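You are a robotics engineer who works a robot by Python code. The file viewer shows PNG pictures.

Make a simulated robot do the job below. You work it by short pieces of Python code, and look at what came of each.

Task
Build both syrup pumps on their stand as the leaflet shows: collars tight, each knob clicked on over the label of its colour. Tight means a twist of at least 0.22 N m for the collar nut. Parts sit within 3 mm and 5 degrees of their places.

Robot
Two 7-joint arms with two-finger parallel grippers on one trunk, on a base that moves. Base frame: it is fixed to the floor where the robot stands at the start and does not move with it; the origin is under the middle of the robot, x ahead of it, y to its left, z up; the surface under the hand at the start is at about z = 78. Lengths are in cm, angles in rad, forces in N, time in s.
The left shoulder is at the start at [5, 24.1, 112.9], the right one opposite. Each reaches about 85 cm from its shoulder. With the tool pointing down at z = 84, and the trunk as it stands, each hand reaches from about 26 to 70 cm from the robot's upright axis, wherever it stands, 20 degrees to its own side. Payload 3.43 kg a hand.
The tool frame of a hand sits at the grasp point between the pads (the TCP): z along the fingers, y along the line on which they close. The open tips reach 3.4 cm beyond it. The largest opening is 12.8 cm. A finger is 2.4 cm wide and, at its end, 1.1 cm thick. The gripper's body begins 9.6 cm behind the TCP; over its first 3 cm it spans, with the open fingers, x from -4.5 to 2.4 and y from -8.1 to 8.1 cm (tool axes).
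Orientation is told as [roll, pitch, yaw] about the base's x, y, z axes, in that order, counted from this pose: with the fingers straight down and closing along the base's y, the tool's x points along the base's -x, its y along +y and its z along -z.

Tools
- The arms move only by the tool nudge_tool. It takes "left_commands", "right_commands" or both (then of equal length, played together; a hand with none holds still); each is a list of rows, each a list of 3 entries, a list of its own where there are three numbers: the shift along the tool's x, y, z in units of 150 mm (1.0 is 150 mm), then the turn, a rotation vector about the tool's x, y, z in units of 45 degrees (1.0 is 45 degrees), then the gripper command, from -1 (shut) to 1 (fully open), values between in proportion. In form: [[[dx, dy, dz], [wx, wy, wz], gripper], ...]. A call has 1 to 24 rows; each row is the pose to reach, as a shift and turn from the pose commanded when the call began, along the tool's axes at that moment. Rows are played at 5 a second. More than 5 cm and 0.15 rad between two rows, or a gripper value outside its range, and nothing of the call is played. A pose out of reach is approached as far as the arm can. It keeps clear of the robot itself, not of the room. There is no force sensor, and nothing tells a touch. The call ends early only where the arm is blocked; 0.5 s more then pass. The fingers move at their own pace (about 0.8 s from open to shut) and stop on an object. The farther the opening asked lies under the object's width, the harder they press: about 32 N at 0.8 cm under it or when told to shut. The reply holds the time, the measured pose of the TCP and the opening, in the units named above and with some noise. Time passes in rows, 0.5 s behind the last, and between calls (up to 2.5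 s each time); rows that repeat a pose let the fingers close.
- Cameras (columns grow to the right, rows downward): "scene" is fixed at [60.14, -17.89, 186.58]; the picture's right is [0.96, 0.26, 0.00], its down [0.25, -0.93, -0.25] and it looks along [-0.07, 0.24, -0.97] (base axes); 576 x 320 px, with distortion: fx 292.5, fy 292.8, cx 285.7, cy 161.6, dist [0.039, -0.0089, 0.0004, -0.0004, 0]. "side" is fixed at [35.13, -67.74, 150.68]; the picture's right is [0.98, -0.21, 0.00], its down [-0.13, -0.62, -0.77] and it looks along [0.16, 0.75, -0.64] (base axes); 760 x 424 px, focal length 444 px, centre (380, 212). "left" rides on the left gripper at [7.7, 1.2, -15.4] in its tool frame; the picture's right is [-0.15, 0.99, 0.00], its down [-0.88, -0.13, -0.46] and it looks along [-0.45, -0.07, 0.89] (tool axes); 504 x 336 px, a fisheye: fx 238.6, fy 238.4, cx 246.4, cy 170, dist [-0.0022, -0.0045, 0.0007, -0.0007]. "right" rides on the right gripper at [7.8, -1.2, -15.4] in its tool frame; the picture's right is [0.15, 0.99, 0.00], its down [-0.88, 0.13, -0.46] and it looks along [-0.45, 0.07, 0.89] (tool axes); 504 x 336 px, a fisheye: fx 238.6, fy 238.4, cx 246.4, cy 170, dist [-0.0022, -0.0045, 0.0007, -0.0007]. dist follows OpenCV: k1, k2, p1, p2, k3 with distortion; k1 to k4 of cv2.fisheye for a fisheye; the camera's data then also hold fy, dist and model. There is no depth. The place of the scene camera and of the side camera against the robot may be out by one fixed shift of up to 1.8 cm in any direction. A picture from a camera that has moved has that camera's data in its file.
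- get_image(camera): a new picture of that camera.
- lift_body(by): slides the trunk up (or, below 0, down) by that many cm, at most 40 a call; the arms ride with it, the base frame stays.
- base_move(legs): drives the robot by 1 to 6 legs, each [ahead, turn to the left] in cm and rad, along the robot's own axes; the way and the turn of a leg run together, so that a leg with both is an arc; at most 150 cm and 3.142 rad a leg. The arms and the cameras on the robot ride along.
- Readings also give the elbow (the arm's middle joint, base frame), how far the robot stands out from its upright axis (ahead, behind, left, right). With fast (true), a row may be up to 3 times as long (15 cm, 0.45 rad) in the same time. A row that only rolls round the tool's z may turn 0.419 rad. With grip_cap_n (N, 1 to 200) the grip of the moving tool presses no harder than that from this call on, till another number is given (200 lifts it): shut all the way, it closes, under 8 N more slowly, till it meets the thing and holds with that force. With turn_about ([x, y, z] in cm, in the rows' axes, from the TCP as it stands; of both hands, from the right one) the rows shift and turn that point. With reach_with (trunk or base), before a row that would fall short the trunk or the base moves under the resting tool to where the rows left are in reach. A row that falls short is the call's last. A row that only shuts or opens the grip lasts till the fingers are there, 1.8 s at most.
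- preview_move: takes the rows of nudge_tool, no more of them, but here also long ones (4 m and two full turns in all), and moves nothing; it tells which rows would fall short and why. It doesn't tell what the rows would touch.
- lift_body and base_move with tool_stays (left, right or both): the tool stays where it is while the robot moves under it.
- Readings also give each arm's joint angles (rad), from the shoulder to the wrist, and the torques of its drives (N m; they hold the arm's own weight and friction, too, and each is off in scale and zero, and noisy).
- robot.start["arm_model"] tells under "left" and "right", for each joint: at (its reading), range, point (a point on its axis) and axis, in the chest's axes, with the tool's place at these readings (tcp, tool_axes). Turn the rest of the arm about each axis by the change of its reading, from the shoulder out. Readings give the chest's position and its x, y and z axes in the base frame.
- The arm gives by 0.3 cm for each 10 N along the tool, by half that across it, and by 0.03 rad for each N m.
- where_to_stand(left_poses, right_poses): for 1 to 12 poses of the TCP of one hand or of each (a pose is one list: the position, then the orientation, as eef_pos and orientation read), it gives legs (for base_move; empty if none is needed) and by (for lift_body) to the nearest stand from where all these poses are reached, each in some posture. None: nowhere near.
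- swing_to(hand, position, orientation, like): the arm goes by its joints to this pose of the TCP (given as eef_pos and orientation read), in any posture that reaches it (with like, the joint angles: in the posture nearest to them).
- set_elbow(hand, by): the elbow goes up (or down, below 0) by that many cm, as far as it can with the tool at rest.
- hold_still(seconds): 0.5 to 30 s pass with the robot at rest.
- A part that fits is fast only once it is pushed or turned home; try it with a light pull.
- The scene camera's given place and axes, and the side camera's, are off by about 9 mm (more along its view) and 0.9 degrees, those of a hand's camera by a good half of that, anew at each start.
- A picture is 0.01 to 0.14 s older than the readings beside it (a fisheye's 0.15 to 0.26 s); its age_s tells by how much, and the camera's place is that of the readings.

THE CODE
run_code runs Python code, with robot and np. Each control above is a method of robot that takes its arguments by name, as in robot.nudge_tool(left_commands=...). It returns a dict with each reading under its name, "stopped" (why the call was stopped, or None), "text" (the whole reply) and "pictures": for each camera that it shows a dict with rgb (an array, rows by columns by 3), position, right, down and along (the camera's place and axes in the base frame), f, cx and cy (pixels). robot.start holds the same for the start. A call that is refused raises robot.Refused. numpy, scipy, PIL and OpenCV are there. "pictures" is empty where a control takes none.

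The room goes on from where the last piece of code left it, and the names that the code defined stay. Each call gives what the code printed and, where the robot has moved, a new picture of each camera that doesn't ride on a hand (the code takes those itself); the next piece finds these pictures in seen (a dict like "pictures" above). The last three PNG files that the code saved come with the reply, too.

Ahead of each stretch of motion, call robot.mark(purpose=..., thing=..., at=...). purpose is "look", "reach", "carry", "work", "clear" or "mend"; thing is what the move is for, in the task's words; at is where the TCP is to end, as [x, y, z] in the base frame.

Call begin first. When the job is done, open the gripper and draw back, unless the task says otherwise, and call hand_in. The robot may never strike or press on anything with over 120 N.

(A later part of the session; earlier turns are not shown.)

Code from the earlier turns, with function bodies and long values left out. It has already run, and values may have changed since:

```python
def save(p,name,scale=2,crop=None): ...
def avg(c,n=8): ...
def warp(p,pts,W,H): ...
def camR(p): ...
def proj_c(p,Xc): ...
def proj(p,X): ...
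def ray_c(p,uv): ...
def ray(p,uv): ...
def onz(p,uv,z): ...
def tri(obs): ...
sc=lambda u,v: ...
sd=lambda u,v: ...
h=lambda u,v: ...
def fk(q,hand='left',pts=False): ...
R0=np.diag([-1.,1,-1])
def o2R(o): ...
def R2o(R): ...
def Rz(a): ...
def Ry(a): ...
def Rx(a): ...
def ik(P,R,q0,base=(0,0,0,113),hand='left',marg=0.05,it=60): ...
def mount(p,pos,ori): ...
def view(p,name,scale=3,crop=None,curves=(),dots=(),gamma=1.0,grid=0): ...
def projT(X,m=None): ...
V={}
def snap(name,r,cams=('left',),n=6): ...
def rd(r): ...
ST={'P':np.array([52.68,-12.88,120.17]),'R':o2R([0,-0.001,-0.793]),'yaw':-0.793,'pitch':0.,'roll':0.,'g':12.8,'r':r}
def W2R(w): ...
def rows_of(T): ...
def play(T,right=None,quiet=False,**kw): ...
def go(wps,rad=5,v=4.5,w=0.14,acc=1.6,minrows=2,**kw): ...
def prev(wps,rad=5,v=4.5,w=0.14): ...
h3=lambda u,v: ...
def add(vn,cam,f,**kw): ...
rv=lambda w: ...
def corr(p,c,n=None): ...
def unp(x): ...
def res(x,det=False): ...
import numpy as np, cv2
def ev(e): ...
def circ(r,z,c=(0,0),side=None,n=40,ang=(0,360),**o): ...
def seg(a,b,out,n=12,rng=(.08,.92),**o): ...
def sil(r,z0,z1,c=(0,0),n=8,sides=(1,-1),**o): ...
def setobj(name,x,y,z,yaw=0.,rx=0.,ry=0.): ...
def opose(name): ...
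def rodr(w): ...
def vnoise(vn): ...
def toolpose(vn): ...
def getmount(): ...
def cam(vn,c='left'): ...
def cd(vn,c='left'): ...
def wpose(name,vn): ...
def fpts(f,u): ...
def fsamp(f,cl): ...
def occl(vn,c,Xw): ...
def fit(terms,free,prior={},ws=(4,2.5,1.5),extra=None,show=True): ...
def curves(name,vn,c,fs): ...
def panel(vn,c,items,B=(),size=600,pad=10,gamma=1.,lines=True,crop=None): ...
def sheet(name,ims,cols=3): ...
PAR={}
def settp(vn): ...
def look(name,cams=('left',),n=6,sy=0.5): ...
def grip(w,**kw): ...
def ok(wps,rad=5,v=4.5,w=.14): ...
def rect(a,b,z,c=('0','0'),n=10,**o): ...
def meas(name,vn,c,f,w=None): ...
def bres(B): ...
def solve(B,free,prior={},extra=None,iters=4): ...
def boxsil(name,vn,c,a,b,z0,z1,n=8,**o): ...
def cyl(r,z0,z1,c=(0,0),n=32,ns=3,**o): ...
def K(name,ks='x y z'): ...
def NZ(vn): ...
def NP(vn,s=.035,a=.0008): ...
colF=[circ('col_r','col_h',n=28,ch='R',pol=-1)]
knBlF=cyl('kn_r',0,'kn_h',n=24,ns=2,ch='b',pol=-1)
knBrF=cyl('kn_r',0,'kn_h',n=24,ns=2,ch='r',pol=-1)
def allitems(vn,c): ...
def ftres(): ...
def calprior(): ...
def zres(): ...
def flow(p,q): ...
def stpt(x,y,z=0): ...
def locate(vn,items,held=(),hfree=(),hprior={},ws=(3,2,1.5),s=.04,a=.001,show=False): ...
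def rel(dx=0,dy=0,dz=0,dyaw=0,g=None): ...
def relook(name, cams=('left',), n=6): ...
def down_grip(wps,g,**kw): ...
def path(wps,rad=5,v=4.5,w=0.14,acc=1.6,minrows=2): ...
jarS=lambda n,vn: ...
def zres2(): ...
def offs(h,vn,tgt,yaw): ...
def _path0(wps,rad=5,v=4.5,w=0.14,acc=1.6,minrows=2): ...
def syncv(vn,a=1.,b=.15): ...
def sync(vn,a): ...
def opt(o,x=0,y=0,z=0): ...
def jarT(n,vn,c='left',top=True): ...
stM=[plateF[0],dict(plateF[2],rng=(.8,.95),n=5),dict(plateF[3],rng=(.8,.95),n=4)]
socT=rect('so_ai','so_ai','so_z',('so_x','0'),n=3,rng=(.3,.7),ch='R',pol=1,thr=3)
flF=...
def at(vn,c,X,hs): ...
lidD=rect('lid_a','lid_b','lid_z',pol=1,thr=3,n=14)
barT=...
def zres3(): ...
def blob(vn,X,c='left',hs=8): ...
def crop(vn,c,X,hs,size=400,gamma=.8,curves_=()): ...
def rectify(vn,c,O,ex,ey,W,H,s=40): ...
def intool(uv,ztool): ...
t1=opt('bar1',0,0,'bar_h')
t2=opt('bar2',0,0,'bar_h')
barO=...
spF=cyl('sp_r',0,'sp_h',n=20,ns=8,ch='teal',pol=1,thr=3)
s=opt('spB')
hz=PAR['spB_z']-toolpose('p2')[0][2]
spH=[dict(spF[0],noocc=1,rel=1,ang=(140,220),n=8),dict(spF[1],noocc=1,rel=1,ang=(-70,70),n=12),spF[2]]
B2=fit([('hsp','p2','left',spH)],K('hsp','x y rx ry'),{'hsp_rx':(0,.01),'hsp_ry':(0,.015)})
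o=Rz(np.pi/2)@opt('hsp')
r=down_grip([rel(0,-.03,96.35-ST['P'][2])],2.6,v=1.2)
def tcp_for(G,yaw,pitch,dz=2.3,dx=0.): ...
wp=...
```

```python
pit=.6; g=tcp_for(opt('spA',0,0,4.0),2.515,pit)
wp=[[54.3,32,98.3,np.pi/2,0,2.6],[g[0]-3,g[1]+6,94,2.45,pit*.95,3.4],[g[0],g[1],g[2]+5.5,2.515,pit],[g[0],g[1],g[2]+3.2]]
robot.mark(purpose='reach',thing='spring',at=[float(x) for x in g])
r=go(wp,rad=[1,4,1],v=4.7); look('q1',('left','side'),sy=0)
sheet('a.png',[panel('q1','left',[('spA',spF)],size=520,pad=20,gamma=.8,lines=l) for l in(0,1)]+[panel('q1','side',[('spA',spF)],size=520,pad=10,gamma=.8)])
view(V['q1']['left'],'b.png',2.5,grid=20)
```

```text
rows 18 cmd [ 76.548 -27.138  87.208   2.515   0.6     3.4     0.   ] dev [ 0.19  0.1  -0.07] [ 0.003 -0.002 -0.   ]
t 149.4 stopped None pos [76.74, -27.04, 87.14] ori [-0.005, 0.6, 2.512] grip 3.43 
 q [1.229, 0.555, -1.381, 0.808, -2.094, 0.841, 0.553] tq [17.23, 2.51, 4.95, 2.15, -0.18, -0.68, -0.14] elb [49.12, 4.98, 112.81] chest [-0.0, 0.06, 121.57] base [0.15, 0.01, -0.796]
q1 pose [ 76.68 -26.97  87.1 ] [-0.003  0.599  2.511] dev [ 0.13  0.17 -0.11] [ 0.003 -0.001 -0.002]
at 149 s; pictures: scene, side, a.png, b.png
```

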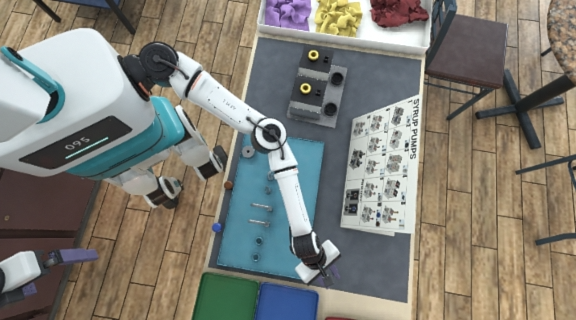

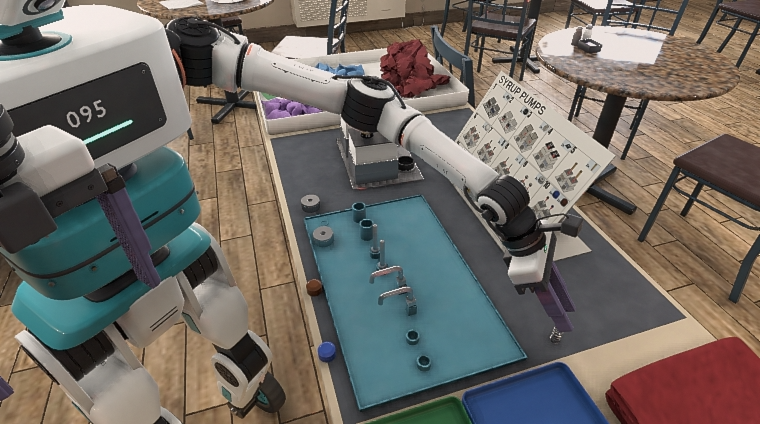

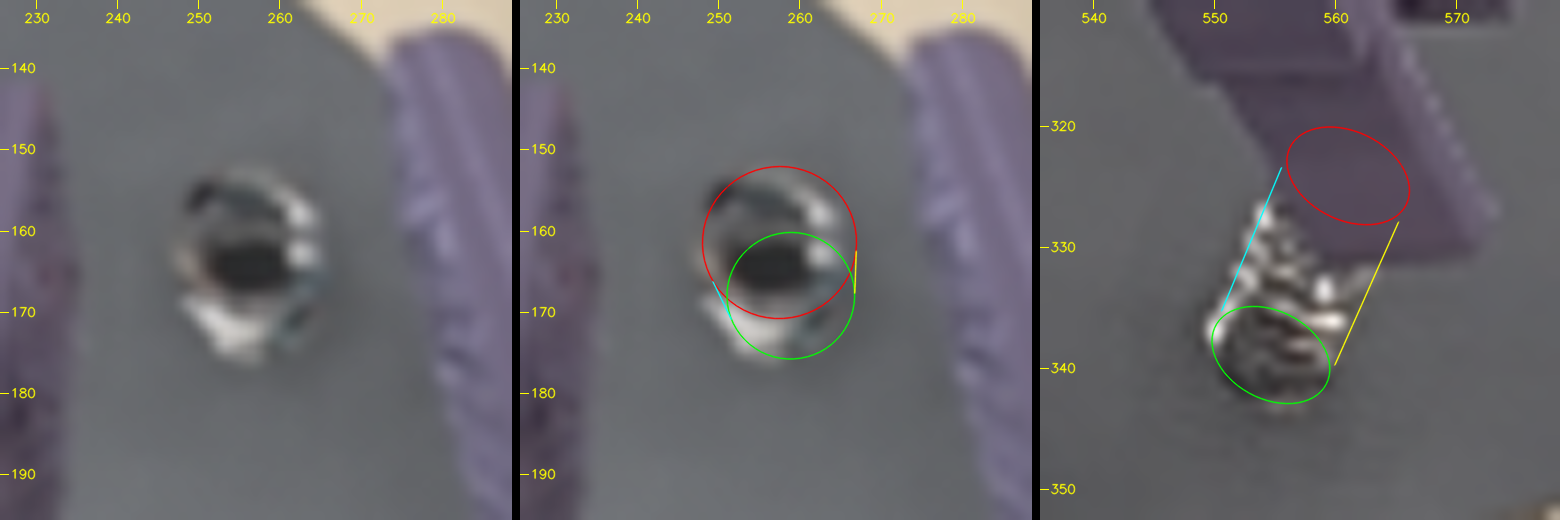

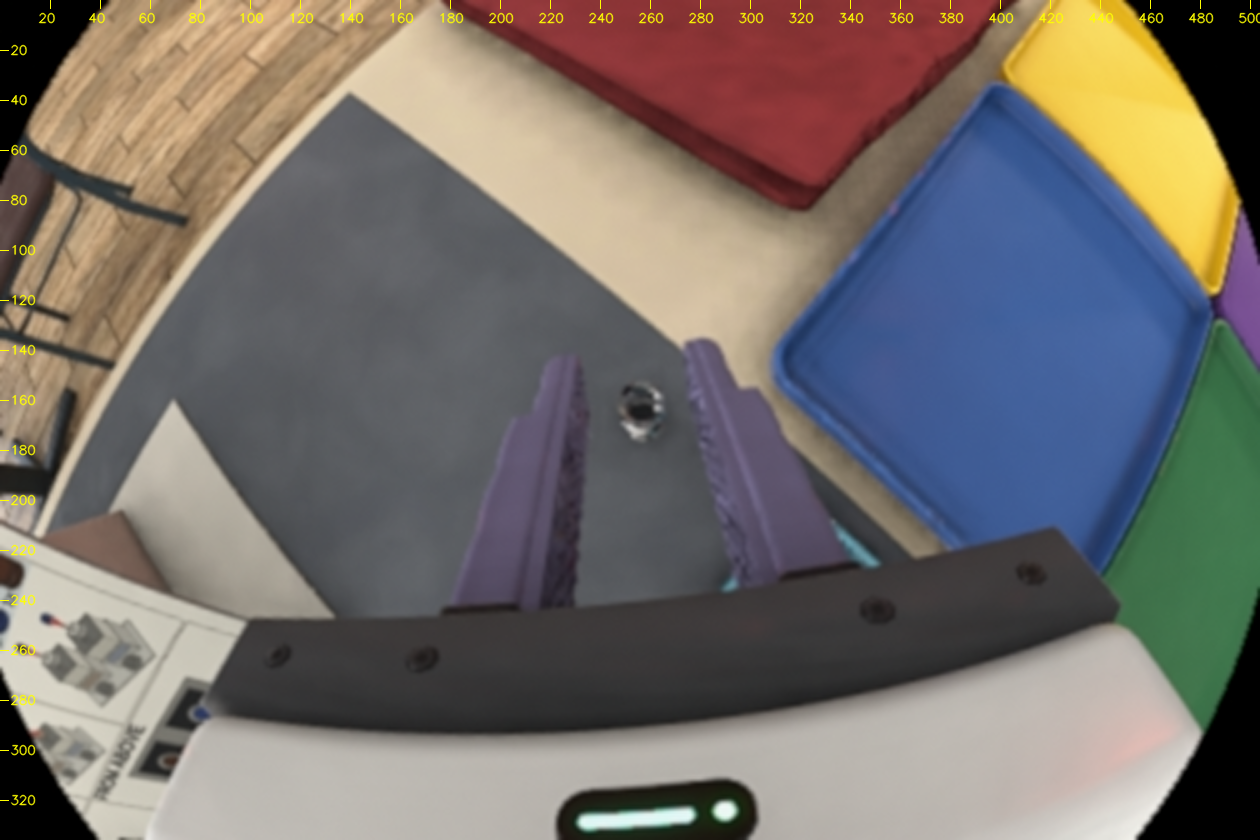

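```python
a=onz(cd('q1'),(255.9,161.5),82.65); b_=onz(cd('q1'),(257.3,168.5),78.11); print(a,b_)
m=(a+b_)/2; setobj('spA',m[0],m[1],78.11); g=tcp_for(opt('spA',0,0,4.0),2.515,pit); syncv('q1',1)
r=down_grip([[g[0],g[1],g[2]+2],[g[0],g[1],g[2]]],0.5,rad=.5,v=1.5); look('q2',('left','side'),sy=0)
def attach(h,o,vn,center=True):
    P,R=opose(o); Pt,Rt=toolpose(vn); Rh=Rt@R0; p=Rh.T@(P-Pt); Rr=Rh.T@R
    z=Rr[:,2]; ax=np.cross([0,0,1],z); w=ax/max(1e-9,np.linalg.norm(ax))*np.arccos(np.clip(z[2],-1,1)); Ry_=rodr(w).T@Rr
    setobj(h,p[0],0.02 if center else p[1],p[2],np.arctan2(Ry_[1,0],Ry_[0,0]),0 if center else w[0],w[1]); print('attach',p.round(3),w.round(3))
attach('hsp2','spA','q2')
sheet('a.png',[panel('q2','left',[('hsp2',spF)],size=520,pad=12,gamma=.8,lines=l) for l in(0,1)]+[panel('q2','side',[('hsp2',spF)],size=520,pad=10,gamma=.8)])
```

```text
[ 77.686 -27.787  82.65 ] [ 77.664 -27.729  78.11 ]
rows 7 cmd [ 76.623 -26.997  84.008   2.515   0.6     0.5     0.   ] dev [-0.12 -0.1   0.02] [ 0.001 -0.     0.004]
t 152.1 stopped None pos [76.5, -27.1, 84.03] ori [-0.001, 0.6, 2.518] grip 1.66 
 q [1.187, 0.504, -1.382, 0.717, -2.098, 0.777, 0.539] tq [17.66, 2.96, 4.08, 2.52, -0.23, -0.49, -0.07] elb [48.59, 4.32, 111.66] chest [-0.0, 0.06, 121.57] base [0.15, 0.01, -0.796]
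q2 pose [ 76.59 -27.13  84.02] [-0.002  0.599  2.518] dev [-0.04 -0.13  0.01] [ 0.002 -0.     0.004]
attach [ 2.299 -0.113 -5.588] [ 0.002 -0.599  0.   ]
at 152 s; pictures: scene, side, a.png
```

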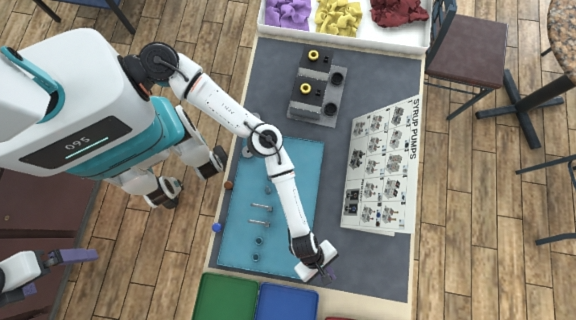

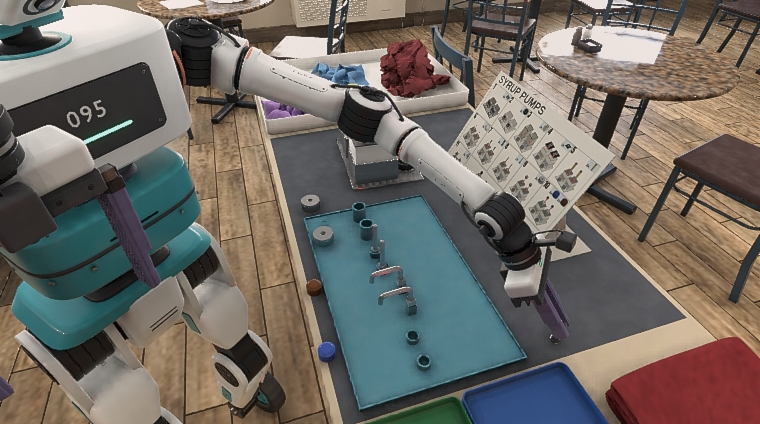

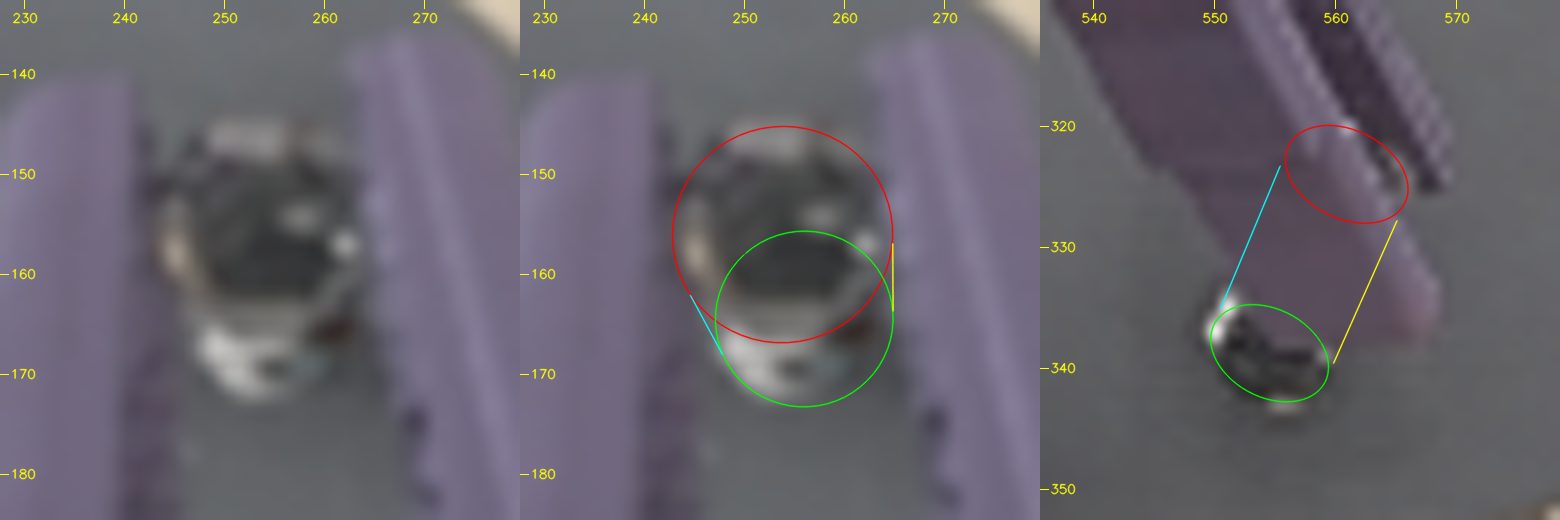

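```python
PAR['hsp2_x']-=.07
def tcp_held(h,tgt,yaw,pitch=0.,local=(0,0,0)):
    P,R=opose(h); return np.array(tgt)-o2R([0,pitch,yaw])@R0@(P+R@np.array(local,float))
syncv('q2',.5)
yw=np.pi+.55; g=tcp_held('hsp2',t1+[.05,.05,.6],yw,.6); print(g)
c=ST['P']
wp=[[c[0]-.3,c[1]+.3,90],[68,-10,101,2.75],[g[0],g[1],101,yw],[g[0],g[1],g[2]]]
if ok(wp,[3,8,1],4.6):
    robot.mark(purpose='carry',thing='spring',at=[float(g[0]),float(g[1]),96.5])
    r=go(wp,rad=[3,8,1],v=4.6); look('q3',('left','side'),sy=0)
    B=locate('q3',[('lid1',lidD+socT),('lid2',lidD+socT),('bar2',barT),('bar1',barO),('stand',stM)]); d,w=offs('hsp2','q3',t1,yw)
    sheet('a.png',[panel('q3','left',[('bar1',flF[:3]),('hsp2',spF)],B,size=520,pad=8,gamma=.8,lines=l) for l in(0,1)]+[panel('q3','side',[('bar1',flF[:3]),('hsp2',spF)],size=520,pad=8,gamma=.8)])
    view(V['q3']['left'],'b.png',2.5,grid=20,dots=[np.concatenate([b['uv'] for b in B])])
```

```text
[52.735 45.213 99.084]
22 rows: every row is in reach
rows 22 cmd [52.735 45.213 99.084  3.692  0.6    0.5    0.   ] dev [-0.08 -0.05  0.24] [-0.005 -0.002 -0.002]
t 158.8 stopped None pos [52.66, 45.16, 99.32] ori [0.006, 0.599, -2.59] grip 1.66 
 q [-0.819, 0.379, 1.571, 2.154, -2.375, 1.642, 0.475] tq [-5.03, 8.07, 5.23, 3.72, -0.24, -0.65, -0.13] elb [15.86, 37.32, 102.5] chest [-0.05, -0.11, 121.98] base [0.15, 0.01, -0.796]
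q3 pose [52.68 45.12 99.3 ] [ 0.005  0.599 -2.591] dev [-0.05 -0.09  0.22] [-0.004 -0.002 -0.002]
locate q3 n 99 mad 0.32 noise [-0.207 -0.015 -0.071  0.001 -0.001 -0.002] {}
offset [-0.195 -0.079  0.746] rot [ 0.003 -0.005 -2.523]
at 159 s; pictures: scene, side, a.png, b.png
```

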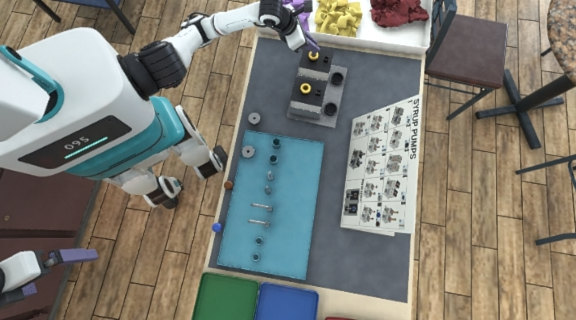

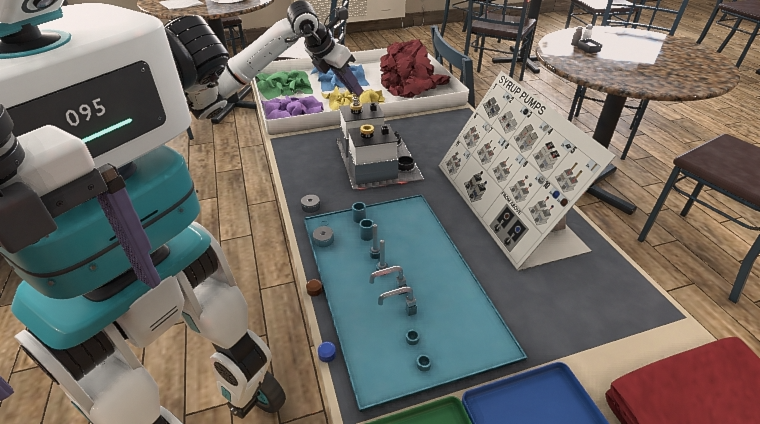

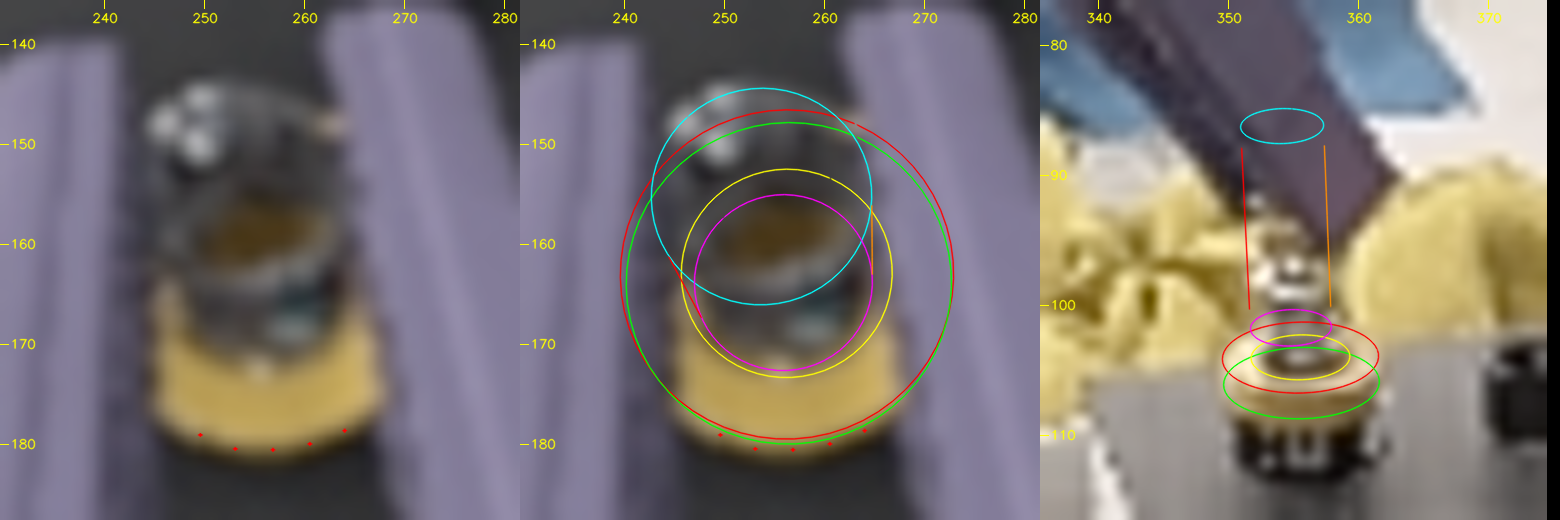

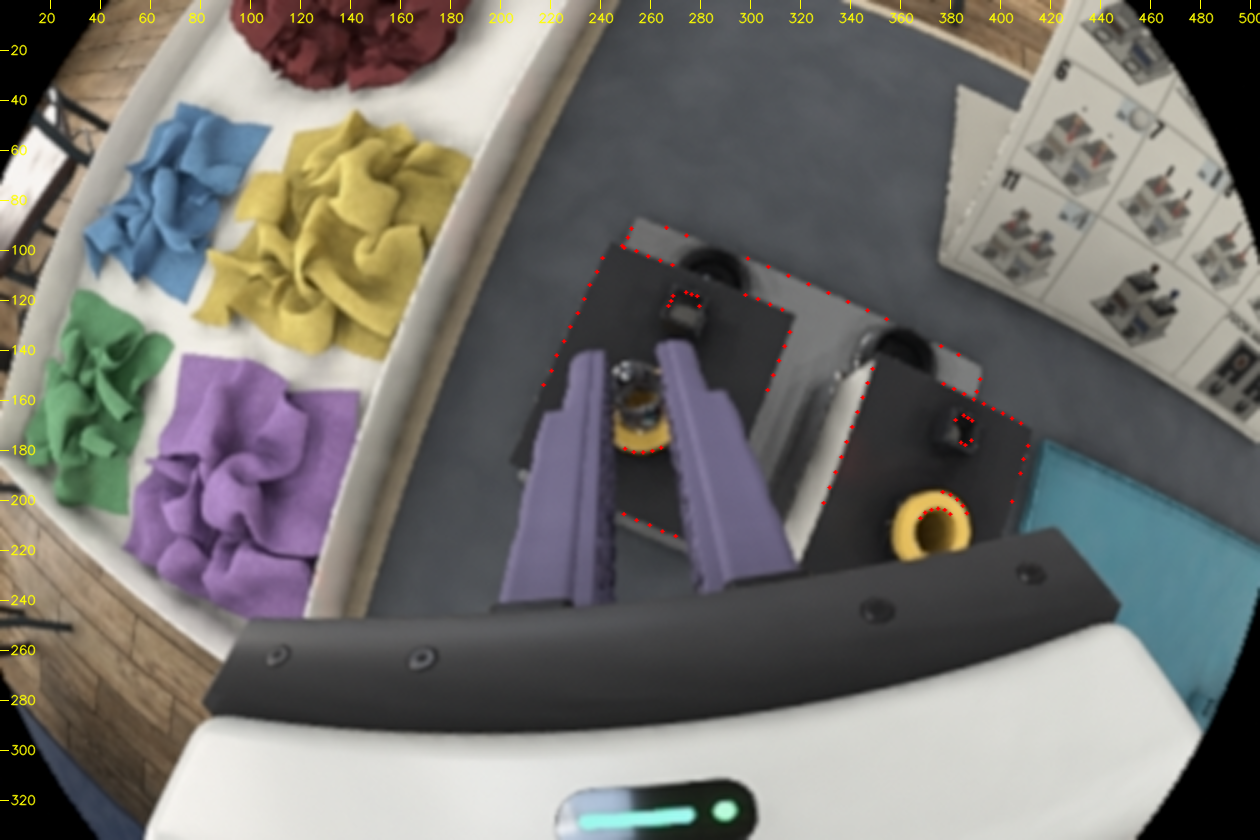

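```python
r=go([rel(.17,.07,-.25),rel(.17,.07,-1.45)],rad=.15,v=.5); look('q4',('left','side'),sy=0)
B=locate('q4',[('lid1',lidD+socT),('lid2',lidD+socT),('bar2',barT),('bar1',barO),('stand',stM)]); d,w=offs('hsp2','q4',t1,yw)
sheet('a.png',[panel('q4','left',[('bar1',flF[:3]),('hsp2',spF)],B,size=520,pad=8,gamma=.8,lines=l) for l in(0,1)]+[panel('q4','side',[('bar1',flF[:3]),('hsp2',spF)],size=520,pad=8,gamma=.8,lines=0)])
```

```text
rows 7 cmd [52.905 45.283 97.634  3.692  0.6    0.5    0.   ] dev [ 0.02 -0.03  0.13] [-0.005 -0.002 -0.002]
t 160.3 stopped None pos [52.93, 45.25, 97.76] ori [0.006, 0.599, -2.59] grip 1.66 
 q [-0.806, 0.358, 1.534, 2.138, -2.402, 1.6, 0.466] tq [-4.86, 7.82, 5.05, 3.89, -0.31, -0.55, -0.09] elb [15.28, 36.52, 102.35] chest [-0.05, -0.1, 121.98] base [0.15, 0.01, -0.796]
q4 pose [52.93 45.2  97.74] [ 0.007  0.599 -2.589] dev [ 0.02 -0.08  0.11] [-0.005 -0.002 -0.002]
locate q4 n 93 mad 0.32 noise [-0.242  0.028 -0.005  0.001 -0.001 -0.002] {}
offset [ 0.021  0.039 -0.745] rot [ 0.003 -0.006 -2.522]
at 160 s; pictures: scene, side, a.png
```

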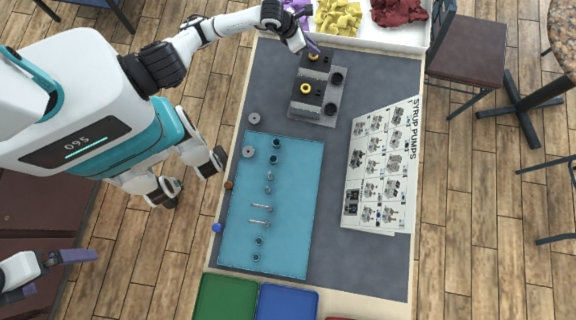

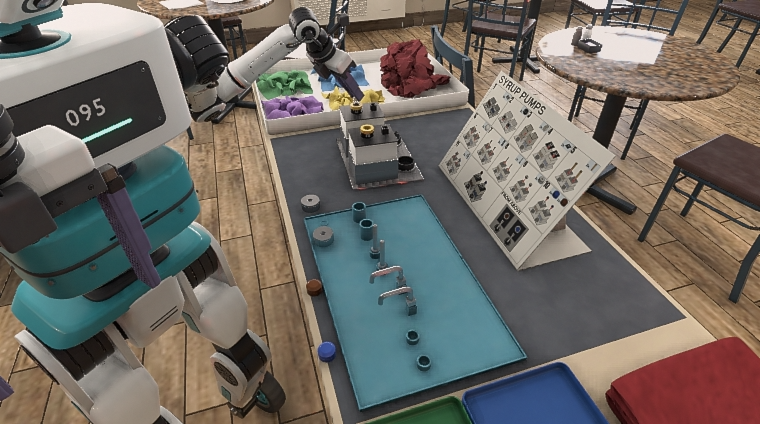

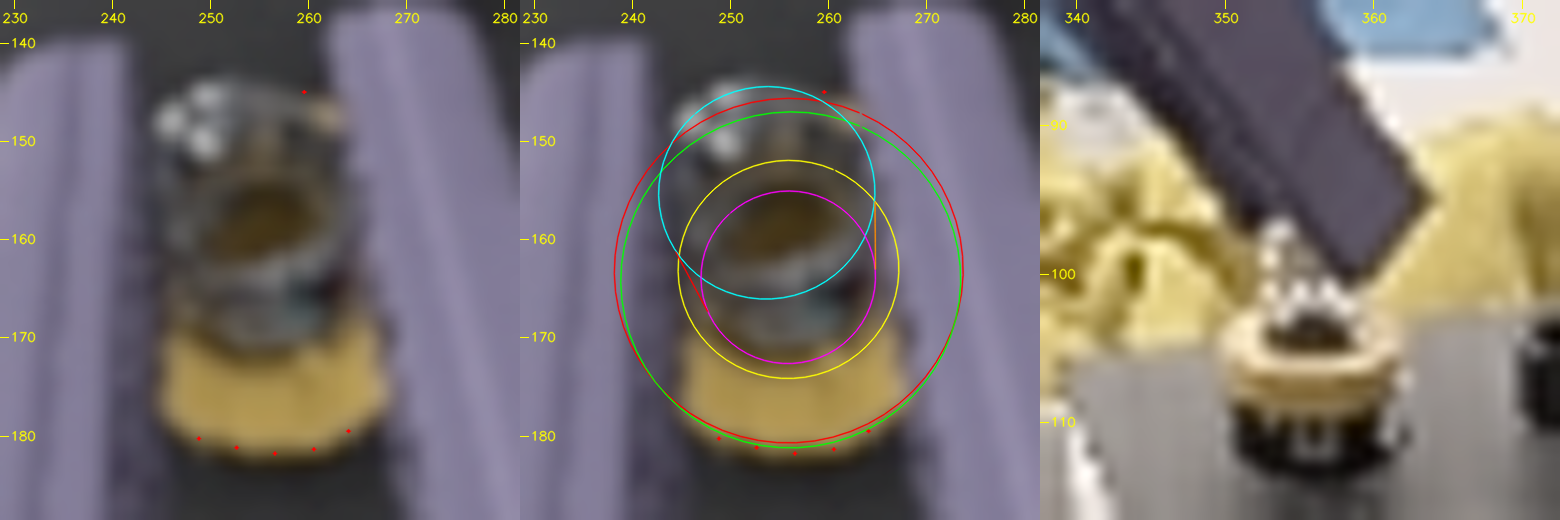

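```python
r=down_grip([rel(0,0,-1.3)],2.6,v=1.0); look('q5',('left','side','scene'),sy=0)
PAR.update(pl_r=.45,pl_h=9.6,pl_R=.85,pl_z1=2.2,pl_z0=.6,ho_r=1.15,ho_h=1.3)
setobj('plA',49.4,.45,78.8); setobj('plB',49.9,-4.5,78.8)
plF=[circ('pl_r','pl_h',n=16,ch='teal',pol=1,side='far'),sil('pl_r','pl_z1+3','pl_h',n=6,ch='teal',pol=1,thr=2),circ('pl_R','pl_z1',n=16,ch='teal',pol=1,thr=3)]
hoF=[circ('ho_r','ho_h'),circ('ho_r',0)]
vs=[('q5','side'),('e1','left'),('e2','left'),('k3','left'),('k5','left'),('j1','left'),('s0','right'),('p1','left')]
sheet('a.png',[panel(v,c,[('plA',plF+hoF),('plB',plF+hoF)],size=400,pad=4,gamma=.8) for v,c in vs],4)
sheet('b.png',[panel('q5','left',[('bar1',flF[:3])],size=500,pad=10,gamma=.6,lines=0),crop('q5','side',[49.7,-2,82],18,500),crop('m2','left',[49.7,-2,80],40,500)])
```

```text
rows 6 cmd [52.905 45.283 96.334  3.692  0.6    2.6    0.   ] dev [-0.02  0.05  0.2 ] [-0.005 -0.002 -0.002]
t 162.0 stopped None pos [52.89, 45.33, 96.53] ori [0.006, 0.599, -2.59] grip 2.55 
 q [-0.798, 0.337, 1.503, 2.129, -2.424, 1.567, 0.459] tq [-4.72, 7.27, 4.78, 4.12, -0.32, -0.62, -0.06] elb [15.09, 36.4, 101.68] chest [-0.05, -0.1, 121.98] base [0.15, 0.01, -0.796]
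q5 pose [52.92 45.25 96.53] [ 0.006  0.598 -2.59 ] dev [ 0.01 -0.03  0.19] [-0.005 -0.001 -0.002]
at 162 s; pictures: scene, side, a.png, b.png
```

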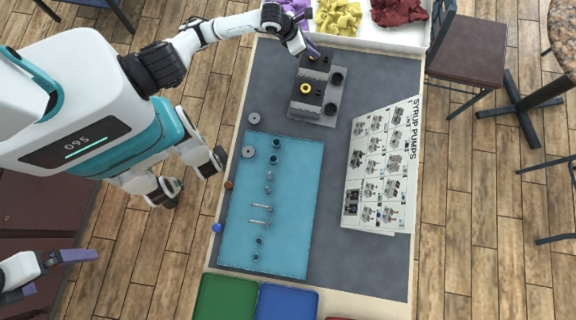

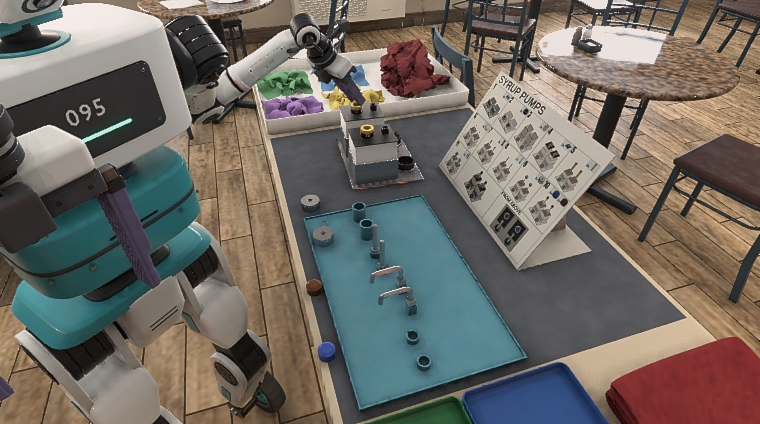

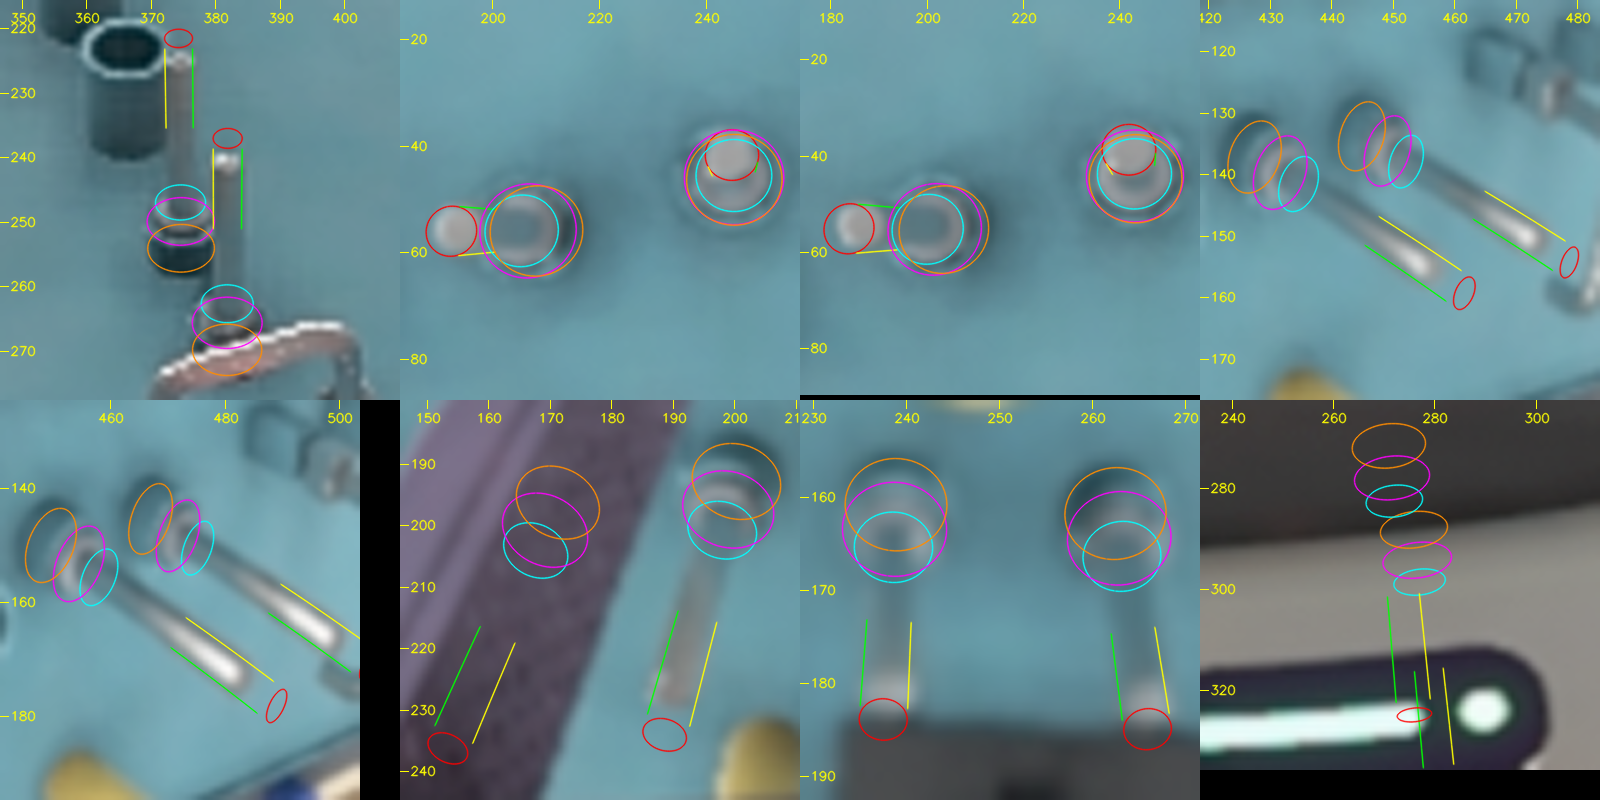

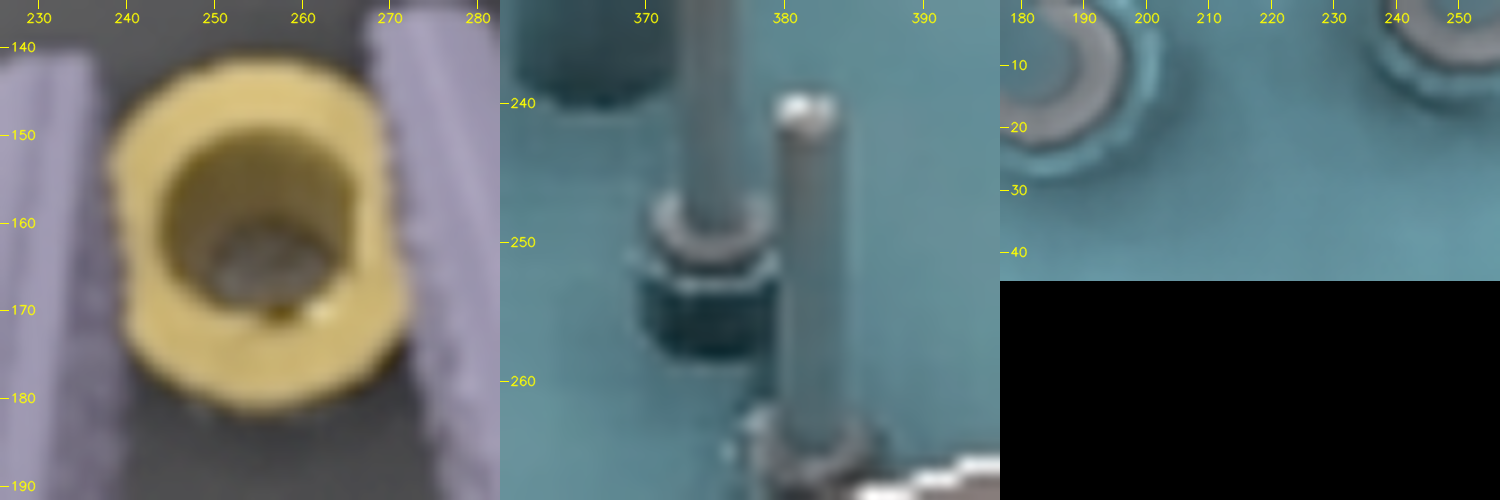

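```python
PAR.update(pl_h=8.6,pl_z1=1.8)
plF=[circ('pl_r','pl_h',n=16,ch='teal',pol=1,side='far'),sil('pl_r','pl_z1+3.5','pl_h',n=6,ch='teal',pol=1,thr=2),circ('pl_R','pl_z1',n=16,ch='R',pol=-1,thr=3,rel=1,ang=(-110,110))]
vs=[('q5','side'),('e1','left'),('e2','left'),('k3','left'),('k5','left'),('j1','left'),('s0','right'),('m2','left')]
B=fit([(o,v,c,plF) for v,c in vs for o in('plA','plB')],K('plA','x y')+K('plB','x y')+'pl_r pl_h pl_R pl_z1'.split(),ws=(3,2,1.5))
sheet('a.png',[panel(v,c,[('plA',plF),('plB',plF)],B,size=400,pad=4,gamma=.8) for v,c in vs[:7]],4)
s=opt('plA')
wp=[[52.3,44.9,100.5,yw,.6,2.6],[s[0]+1,s[1]+8,98,np.pi+.1,.05,2.6],[s[0],s[1],93.5,np.pi,0],[s[0],s[1],91.6]]
ok(wp,[1.5,4,1],4.5)
```

```text
n 443 mad 0.31 plA_x=49.475(0.005) plA_y=0.540(0.007) plB_x=49.933(0.006) plB_y=-4.431(0.005) pl_r=0.464(0.004) pl_h=8.312(0.016) pl_R=0.870(0.004) pl_z1=1.512(0.014)
15 rows: every row is in reach
at 162 s; pictures: scene, side, a.png
```

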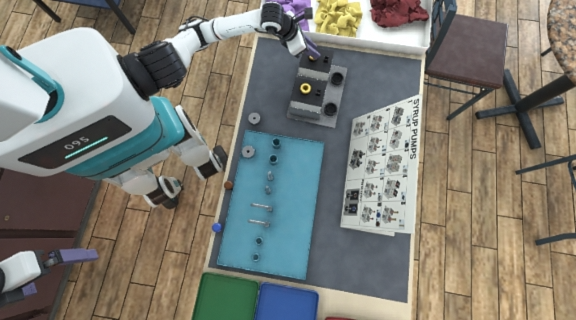

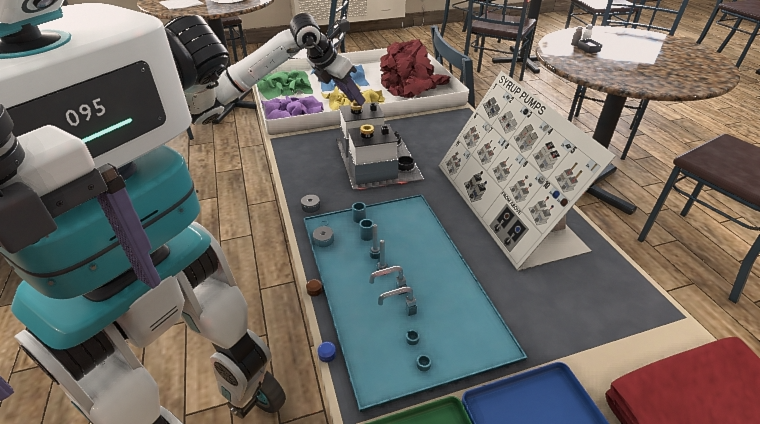

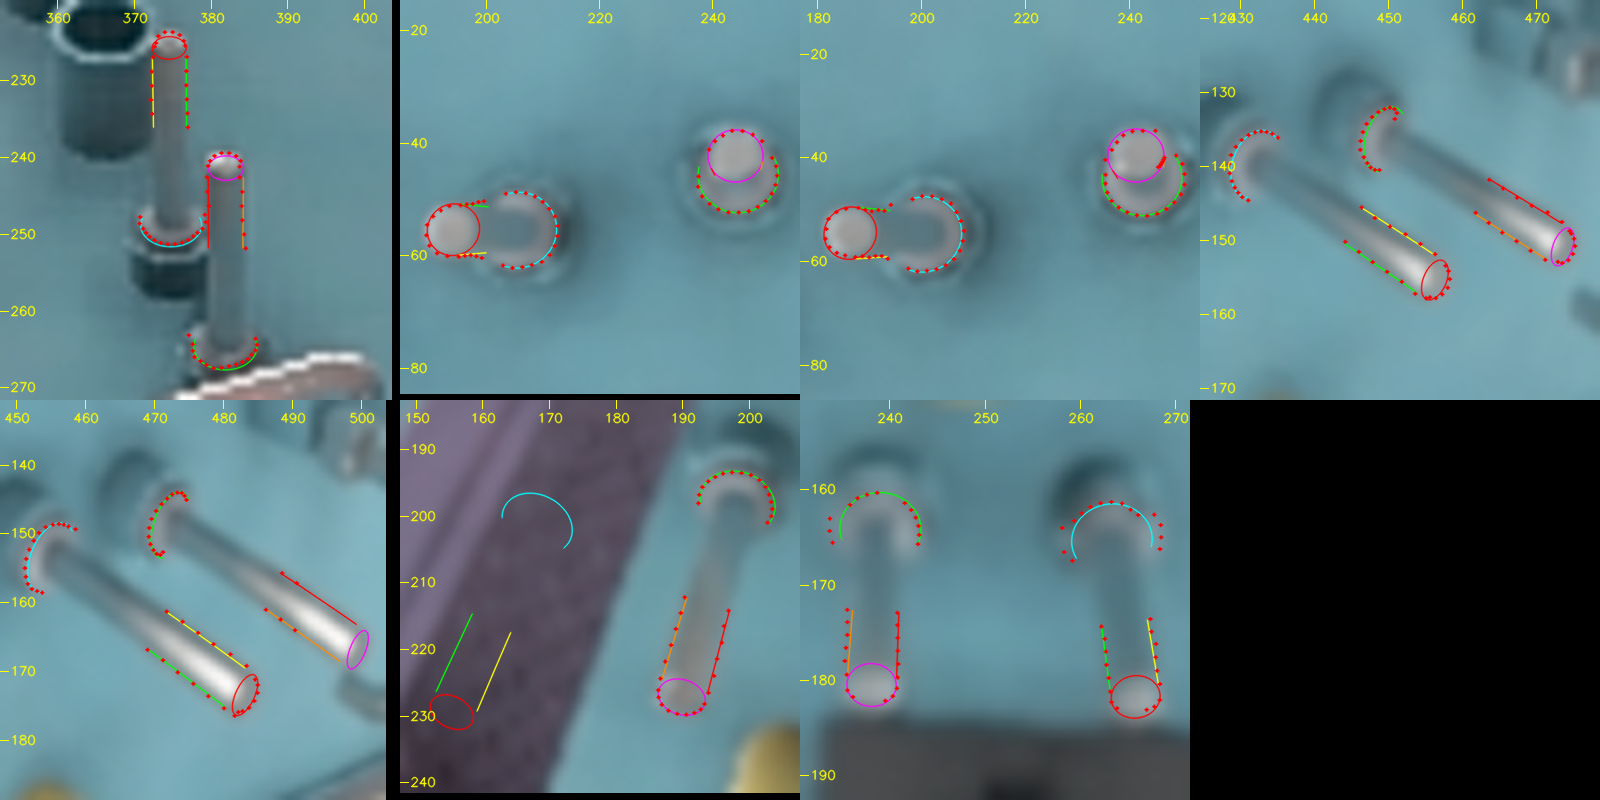

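```python
robot.mark(purpose='reach',thing='plunger',at=[s[0],s[1],88.55])
r=go(wp,rad=[1.5,4,1],v=4.5); look('u1',('left','side'),sy=0)
B=locate('u1',[('plA',plF),('plB',plF),('colA',colF),('colB',colF),('knBr',knBrF),('knBl',knBlF)]); print(toolpose('u1')[0]-ST['P'])
sheet('a.png',[panel('u1','left',[('plA',plF),('plB',plF)],B,size=700,pad=20,gamma=.8,lines=l) for l in(0,1)])
```

```text
rows 15 cmd [49.475  0.54  91.6    3.142  0.     2.6    0.   ] dev [0.   0.03 0.21] [-0.     0.001  0.002]
t 165.3 stopped None pos [49.48, 0.57, 91.81] ori [0.0, -0.001, -3.14] grip 2.55 
 q [-0.869, 1.831, 0.552, 2.168, -1.616, 1.203, 1.573] tq [8.14, 6.27, 5.66, 1.34, -0.13, -0.07, -0.15] elb [47.75, 28.68, 126.2] chest [-0.1, 0.02, 121.79] base [0.15, 0.01, -0.796]
u1 pose [49.34  0.53 91.77] [-0.001 -0.003 -3.14 ] dev [-0.13 -0.01  0.17] [0.001 0.003 0.002]
locate u1 n 127 mad 0.25 noise [ 0.011  0.008  0.099  0.     0.    -0.   ] {}
[-0.122 -0.002  0.27 ]
at 165 s; pictures: scene, side, a.png
```

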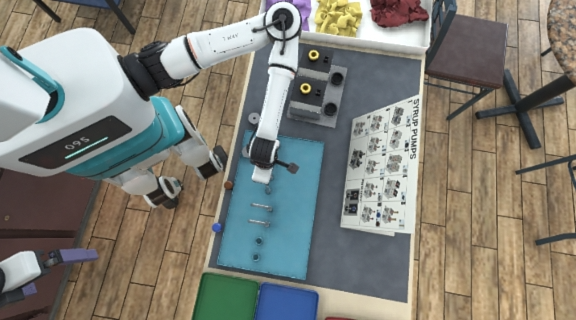

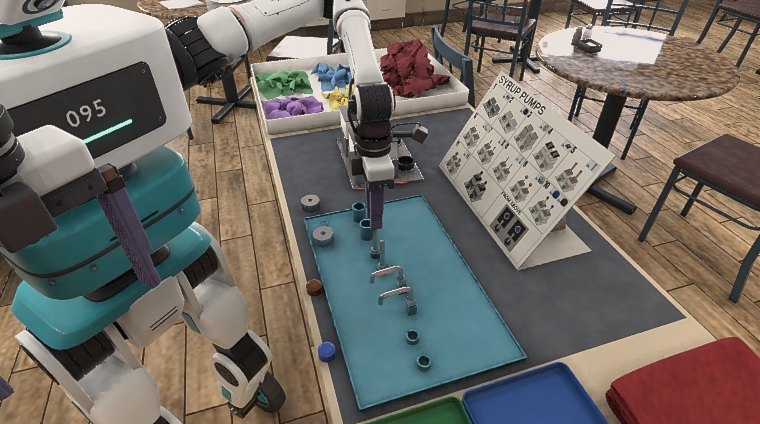

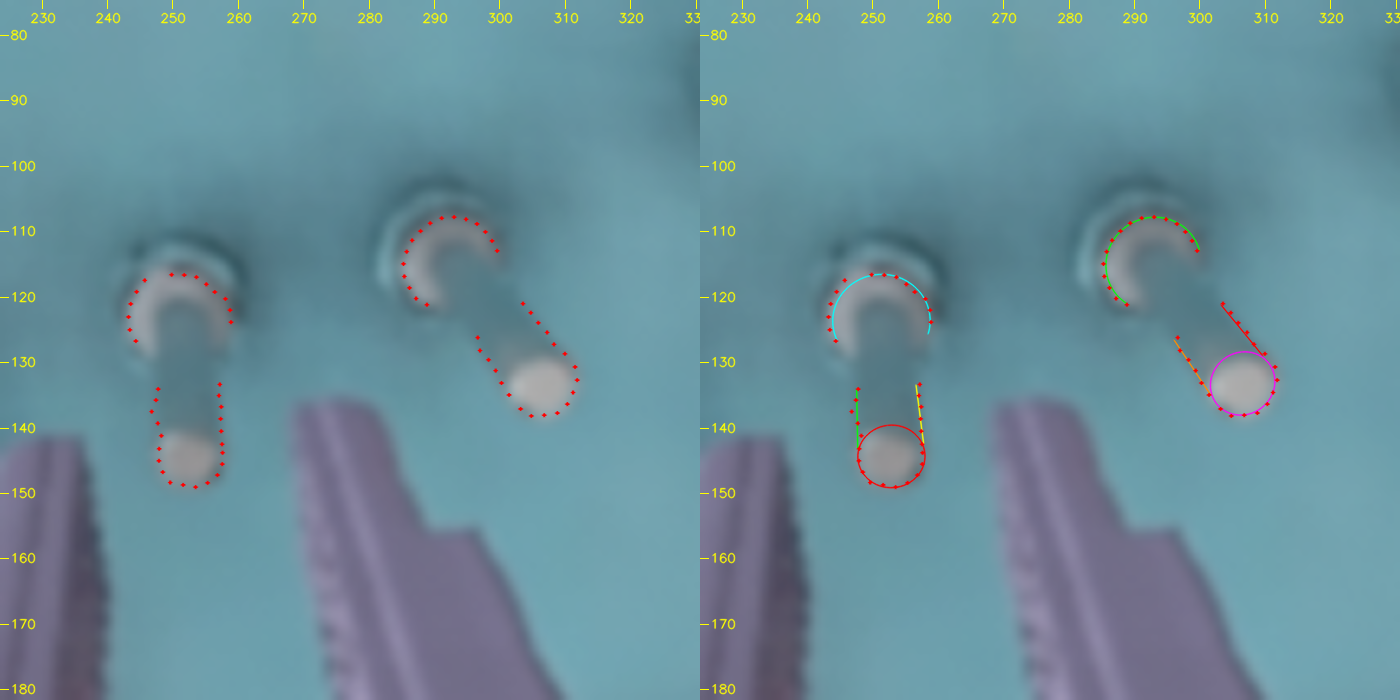

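```python
syncv('u1',1)
r=down_grip([[s[0],s[1],90],[s[0],s[1],88.55]],0.,rad=.5,v=1.6,grip_cap_n=25); look('u2',sy=0)
B=locate('u2',[('plB',plF),('colA',colF),('colB',colF),('knBr',knBrF),('knBl',knBlF)]); attach('hpl','plA','u2')
plH=[dict(plF[2],noocc=1,ang=(-85,85)),dict(plF[0],noocc=1,rel=1,ang=(130,230),n=8)]
B2=fit([('hpl','u2','left',plH)],K('hpl','x y rx ry'),{'hpl_rx':(0,.005),'hpl_ry':(0,.01)})
g=tcp_held('hpl',t1+[.06,.04,.55],np.pi); print(g); c=ST['P']
wp=[[c[0],c[1],92],[c[0]+.5,c[1]+4,104.5],[g[0],g[1],104.7],[g[0],g[1],g[2]]]
if .6<r['left_grip_width']<1.1 and ok(wp,[1,5,1],4.4):
    robot.mark(purpose='carry',thing='plunger',at=[float(g[0]),float(g[1]),98])
    r=go(wp,rad=[1,5,1],v=4.4); look('u3',('left','side'),sy=0)
    barN=[dict(barO[1],n=40),circ('bar_R','bar_h',side='far',n=40,ch='y',pol=-1)]
    B=locate('u3',[('lid1',lidD+socT),('lid2',lidD+socT),('bar2',barT),('bar1',barN),('stand',stM)]); d,w=offs('hpl','u3',t1,np.pi)
    pisF=[circ('pl_R','pl_z1'),circ('pl_R',0),circ('pl_r','pl_h')]
    sheet('a.png',[panel('u2','left',[('hpl',pisF)],B2,size=520,pad=8,gamma=.8)]+[panel('u3','left',[('bar1',flF[:3]),('hpl',pisF)],B,size=520,pad=8,gamma=.8,lines=l) for l in(0,1)])
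```

```text
rows 7 cmd [49.475  0.54  88.55   3.142  0.     0.     0.   ] dev [-0.01 -0.03 -0.05] [-0.002 -0.     0.002]
t 167.6 stopped None pos [49.47, 0.51, 88.5] ori [0.002, 0.0, -3.14] grip 0.88 
 q [-0.874, 1.944, 0.394, 2.135, -1.639, 1.011, 1.607] tq [8.34, 6.5, 5.06, 1.16, -0.04, 0.01, -0.12] elb [48.57, 25.88, 127.88] chest [-0.11, 0.02, 121.78] base [0.15, 0.01, -0.796]
u2 pose [49.42  0.49 88.38] [ 0.002 -0.001 -3.14 ] dev [-0.05 -0.05 -0.17] [-0.002  0.001  0.001]
locate u2 n 70 mad 0.33 noise [ 0.026  0.004 -0.006 -0.002  0.001 -0.001] {}
attach [-0.038 -0.085 -9.577] [-0.004  0.001  0.   ]
n 24 mad 0.24 hpl_x=-0.040(0.017) hpl_y=-0.086(0.016) hpl_rx=-0.011(0.003) hpl_ry=0.001(0.003)
[ 53.837  45.787 102.741]
17 rows: every row is in reach
rows 17 cmd [ 53.837  45.787 102.741   3.142   0.      0.      0.   ] dev [-0.07  0.09 -0.2 ] [-0.002  0.001  0.002]
t 171.9 stopped None pos [53.77, 45.88, 102.54] ori [0.002, -0.001, -3.14] grip 0.86 
 q [0.97, 2.375, -1.461, 1.541, -1.121, 1.281, -0.082] tq [-4.05, 9.34, 5.63, -1.31, -0.05, -0.12, -0.13] elb [24.95, 41.53, 133.73] chest [0.05, -0.03, 121.84] base [0.15, 0.01, -0.796]
u3 pose [ 53.71  45.84 102.5 ] [ 0.002 -0.001 -3.14 ] dev [-0.13  0.06 -0.25] [-0.002  0.001  0.002]
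locate u3 n 194 mad 0.35 noise [-0.013 -0.018  0.081  0.001 -0.001 -0.001] {}
offset [-0.083  0.069  0.386] rot [ 0.002  0.016 -3.141]
at 172 s; pictures: scene, side, a.png
```

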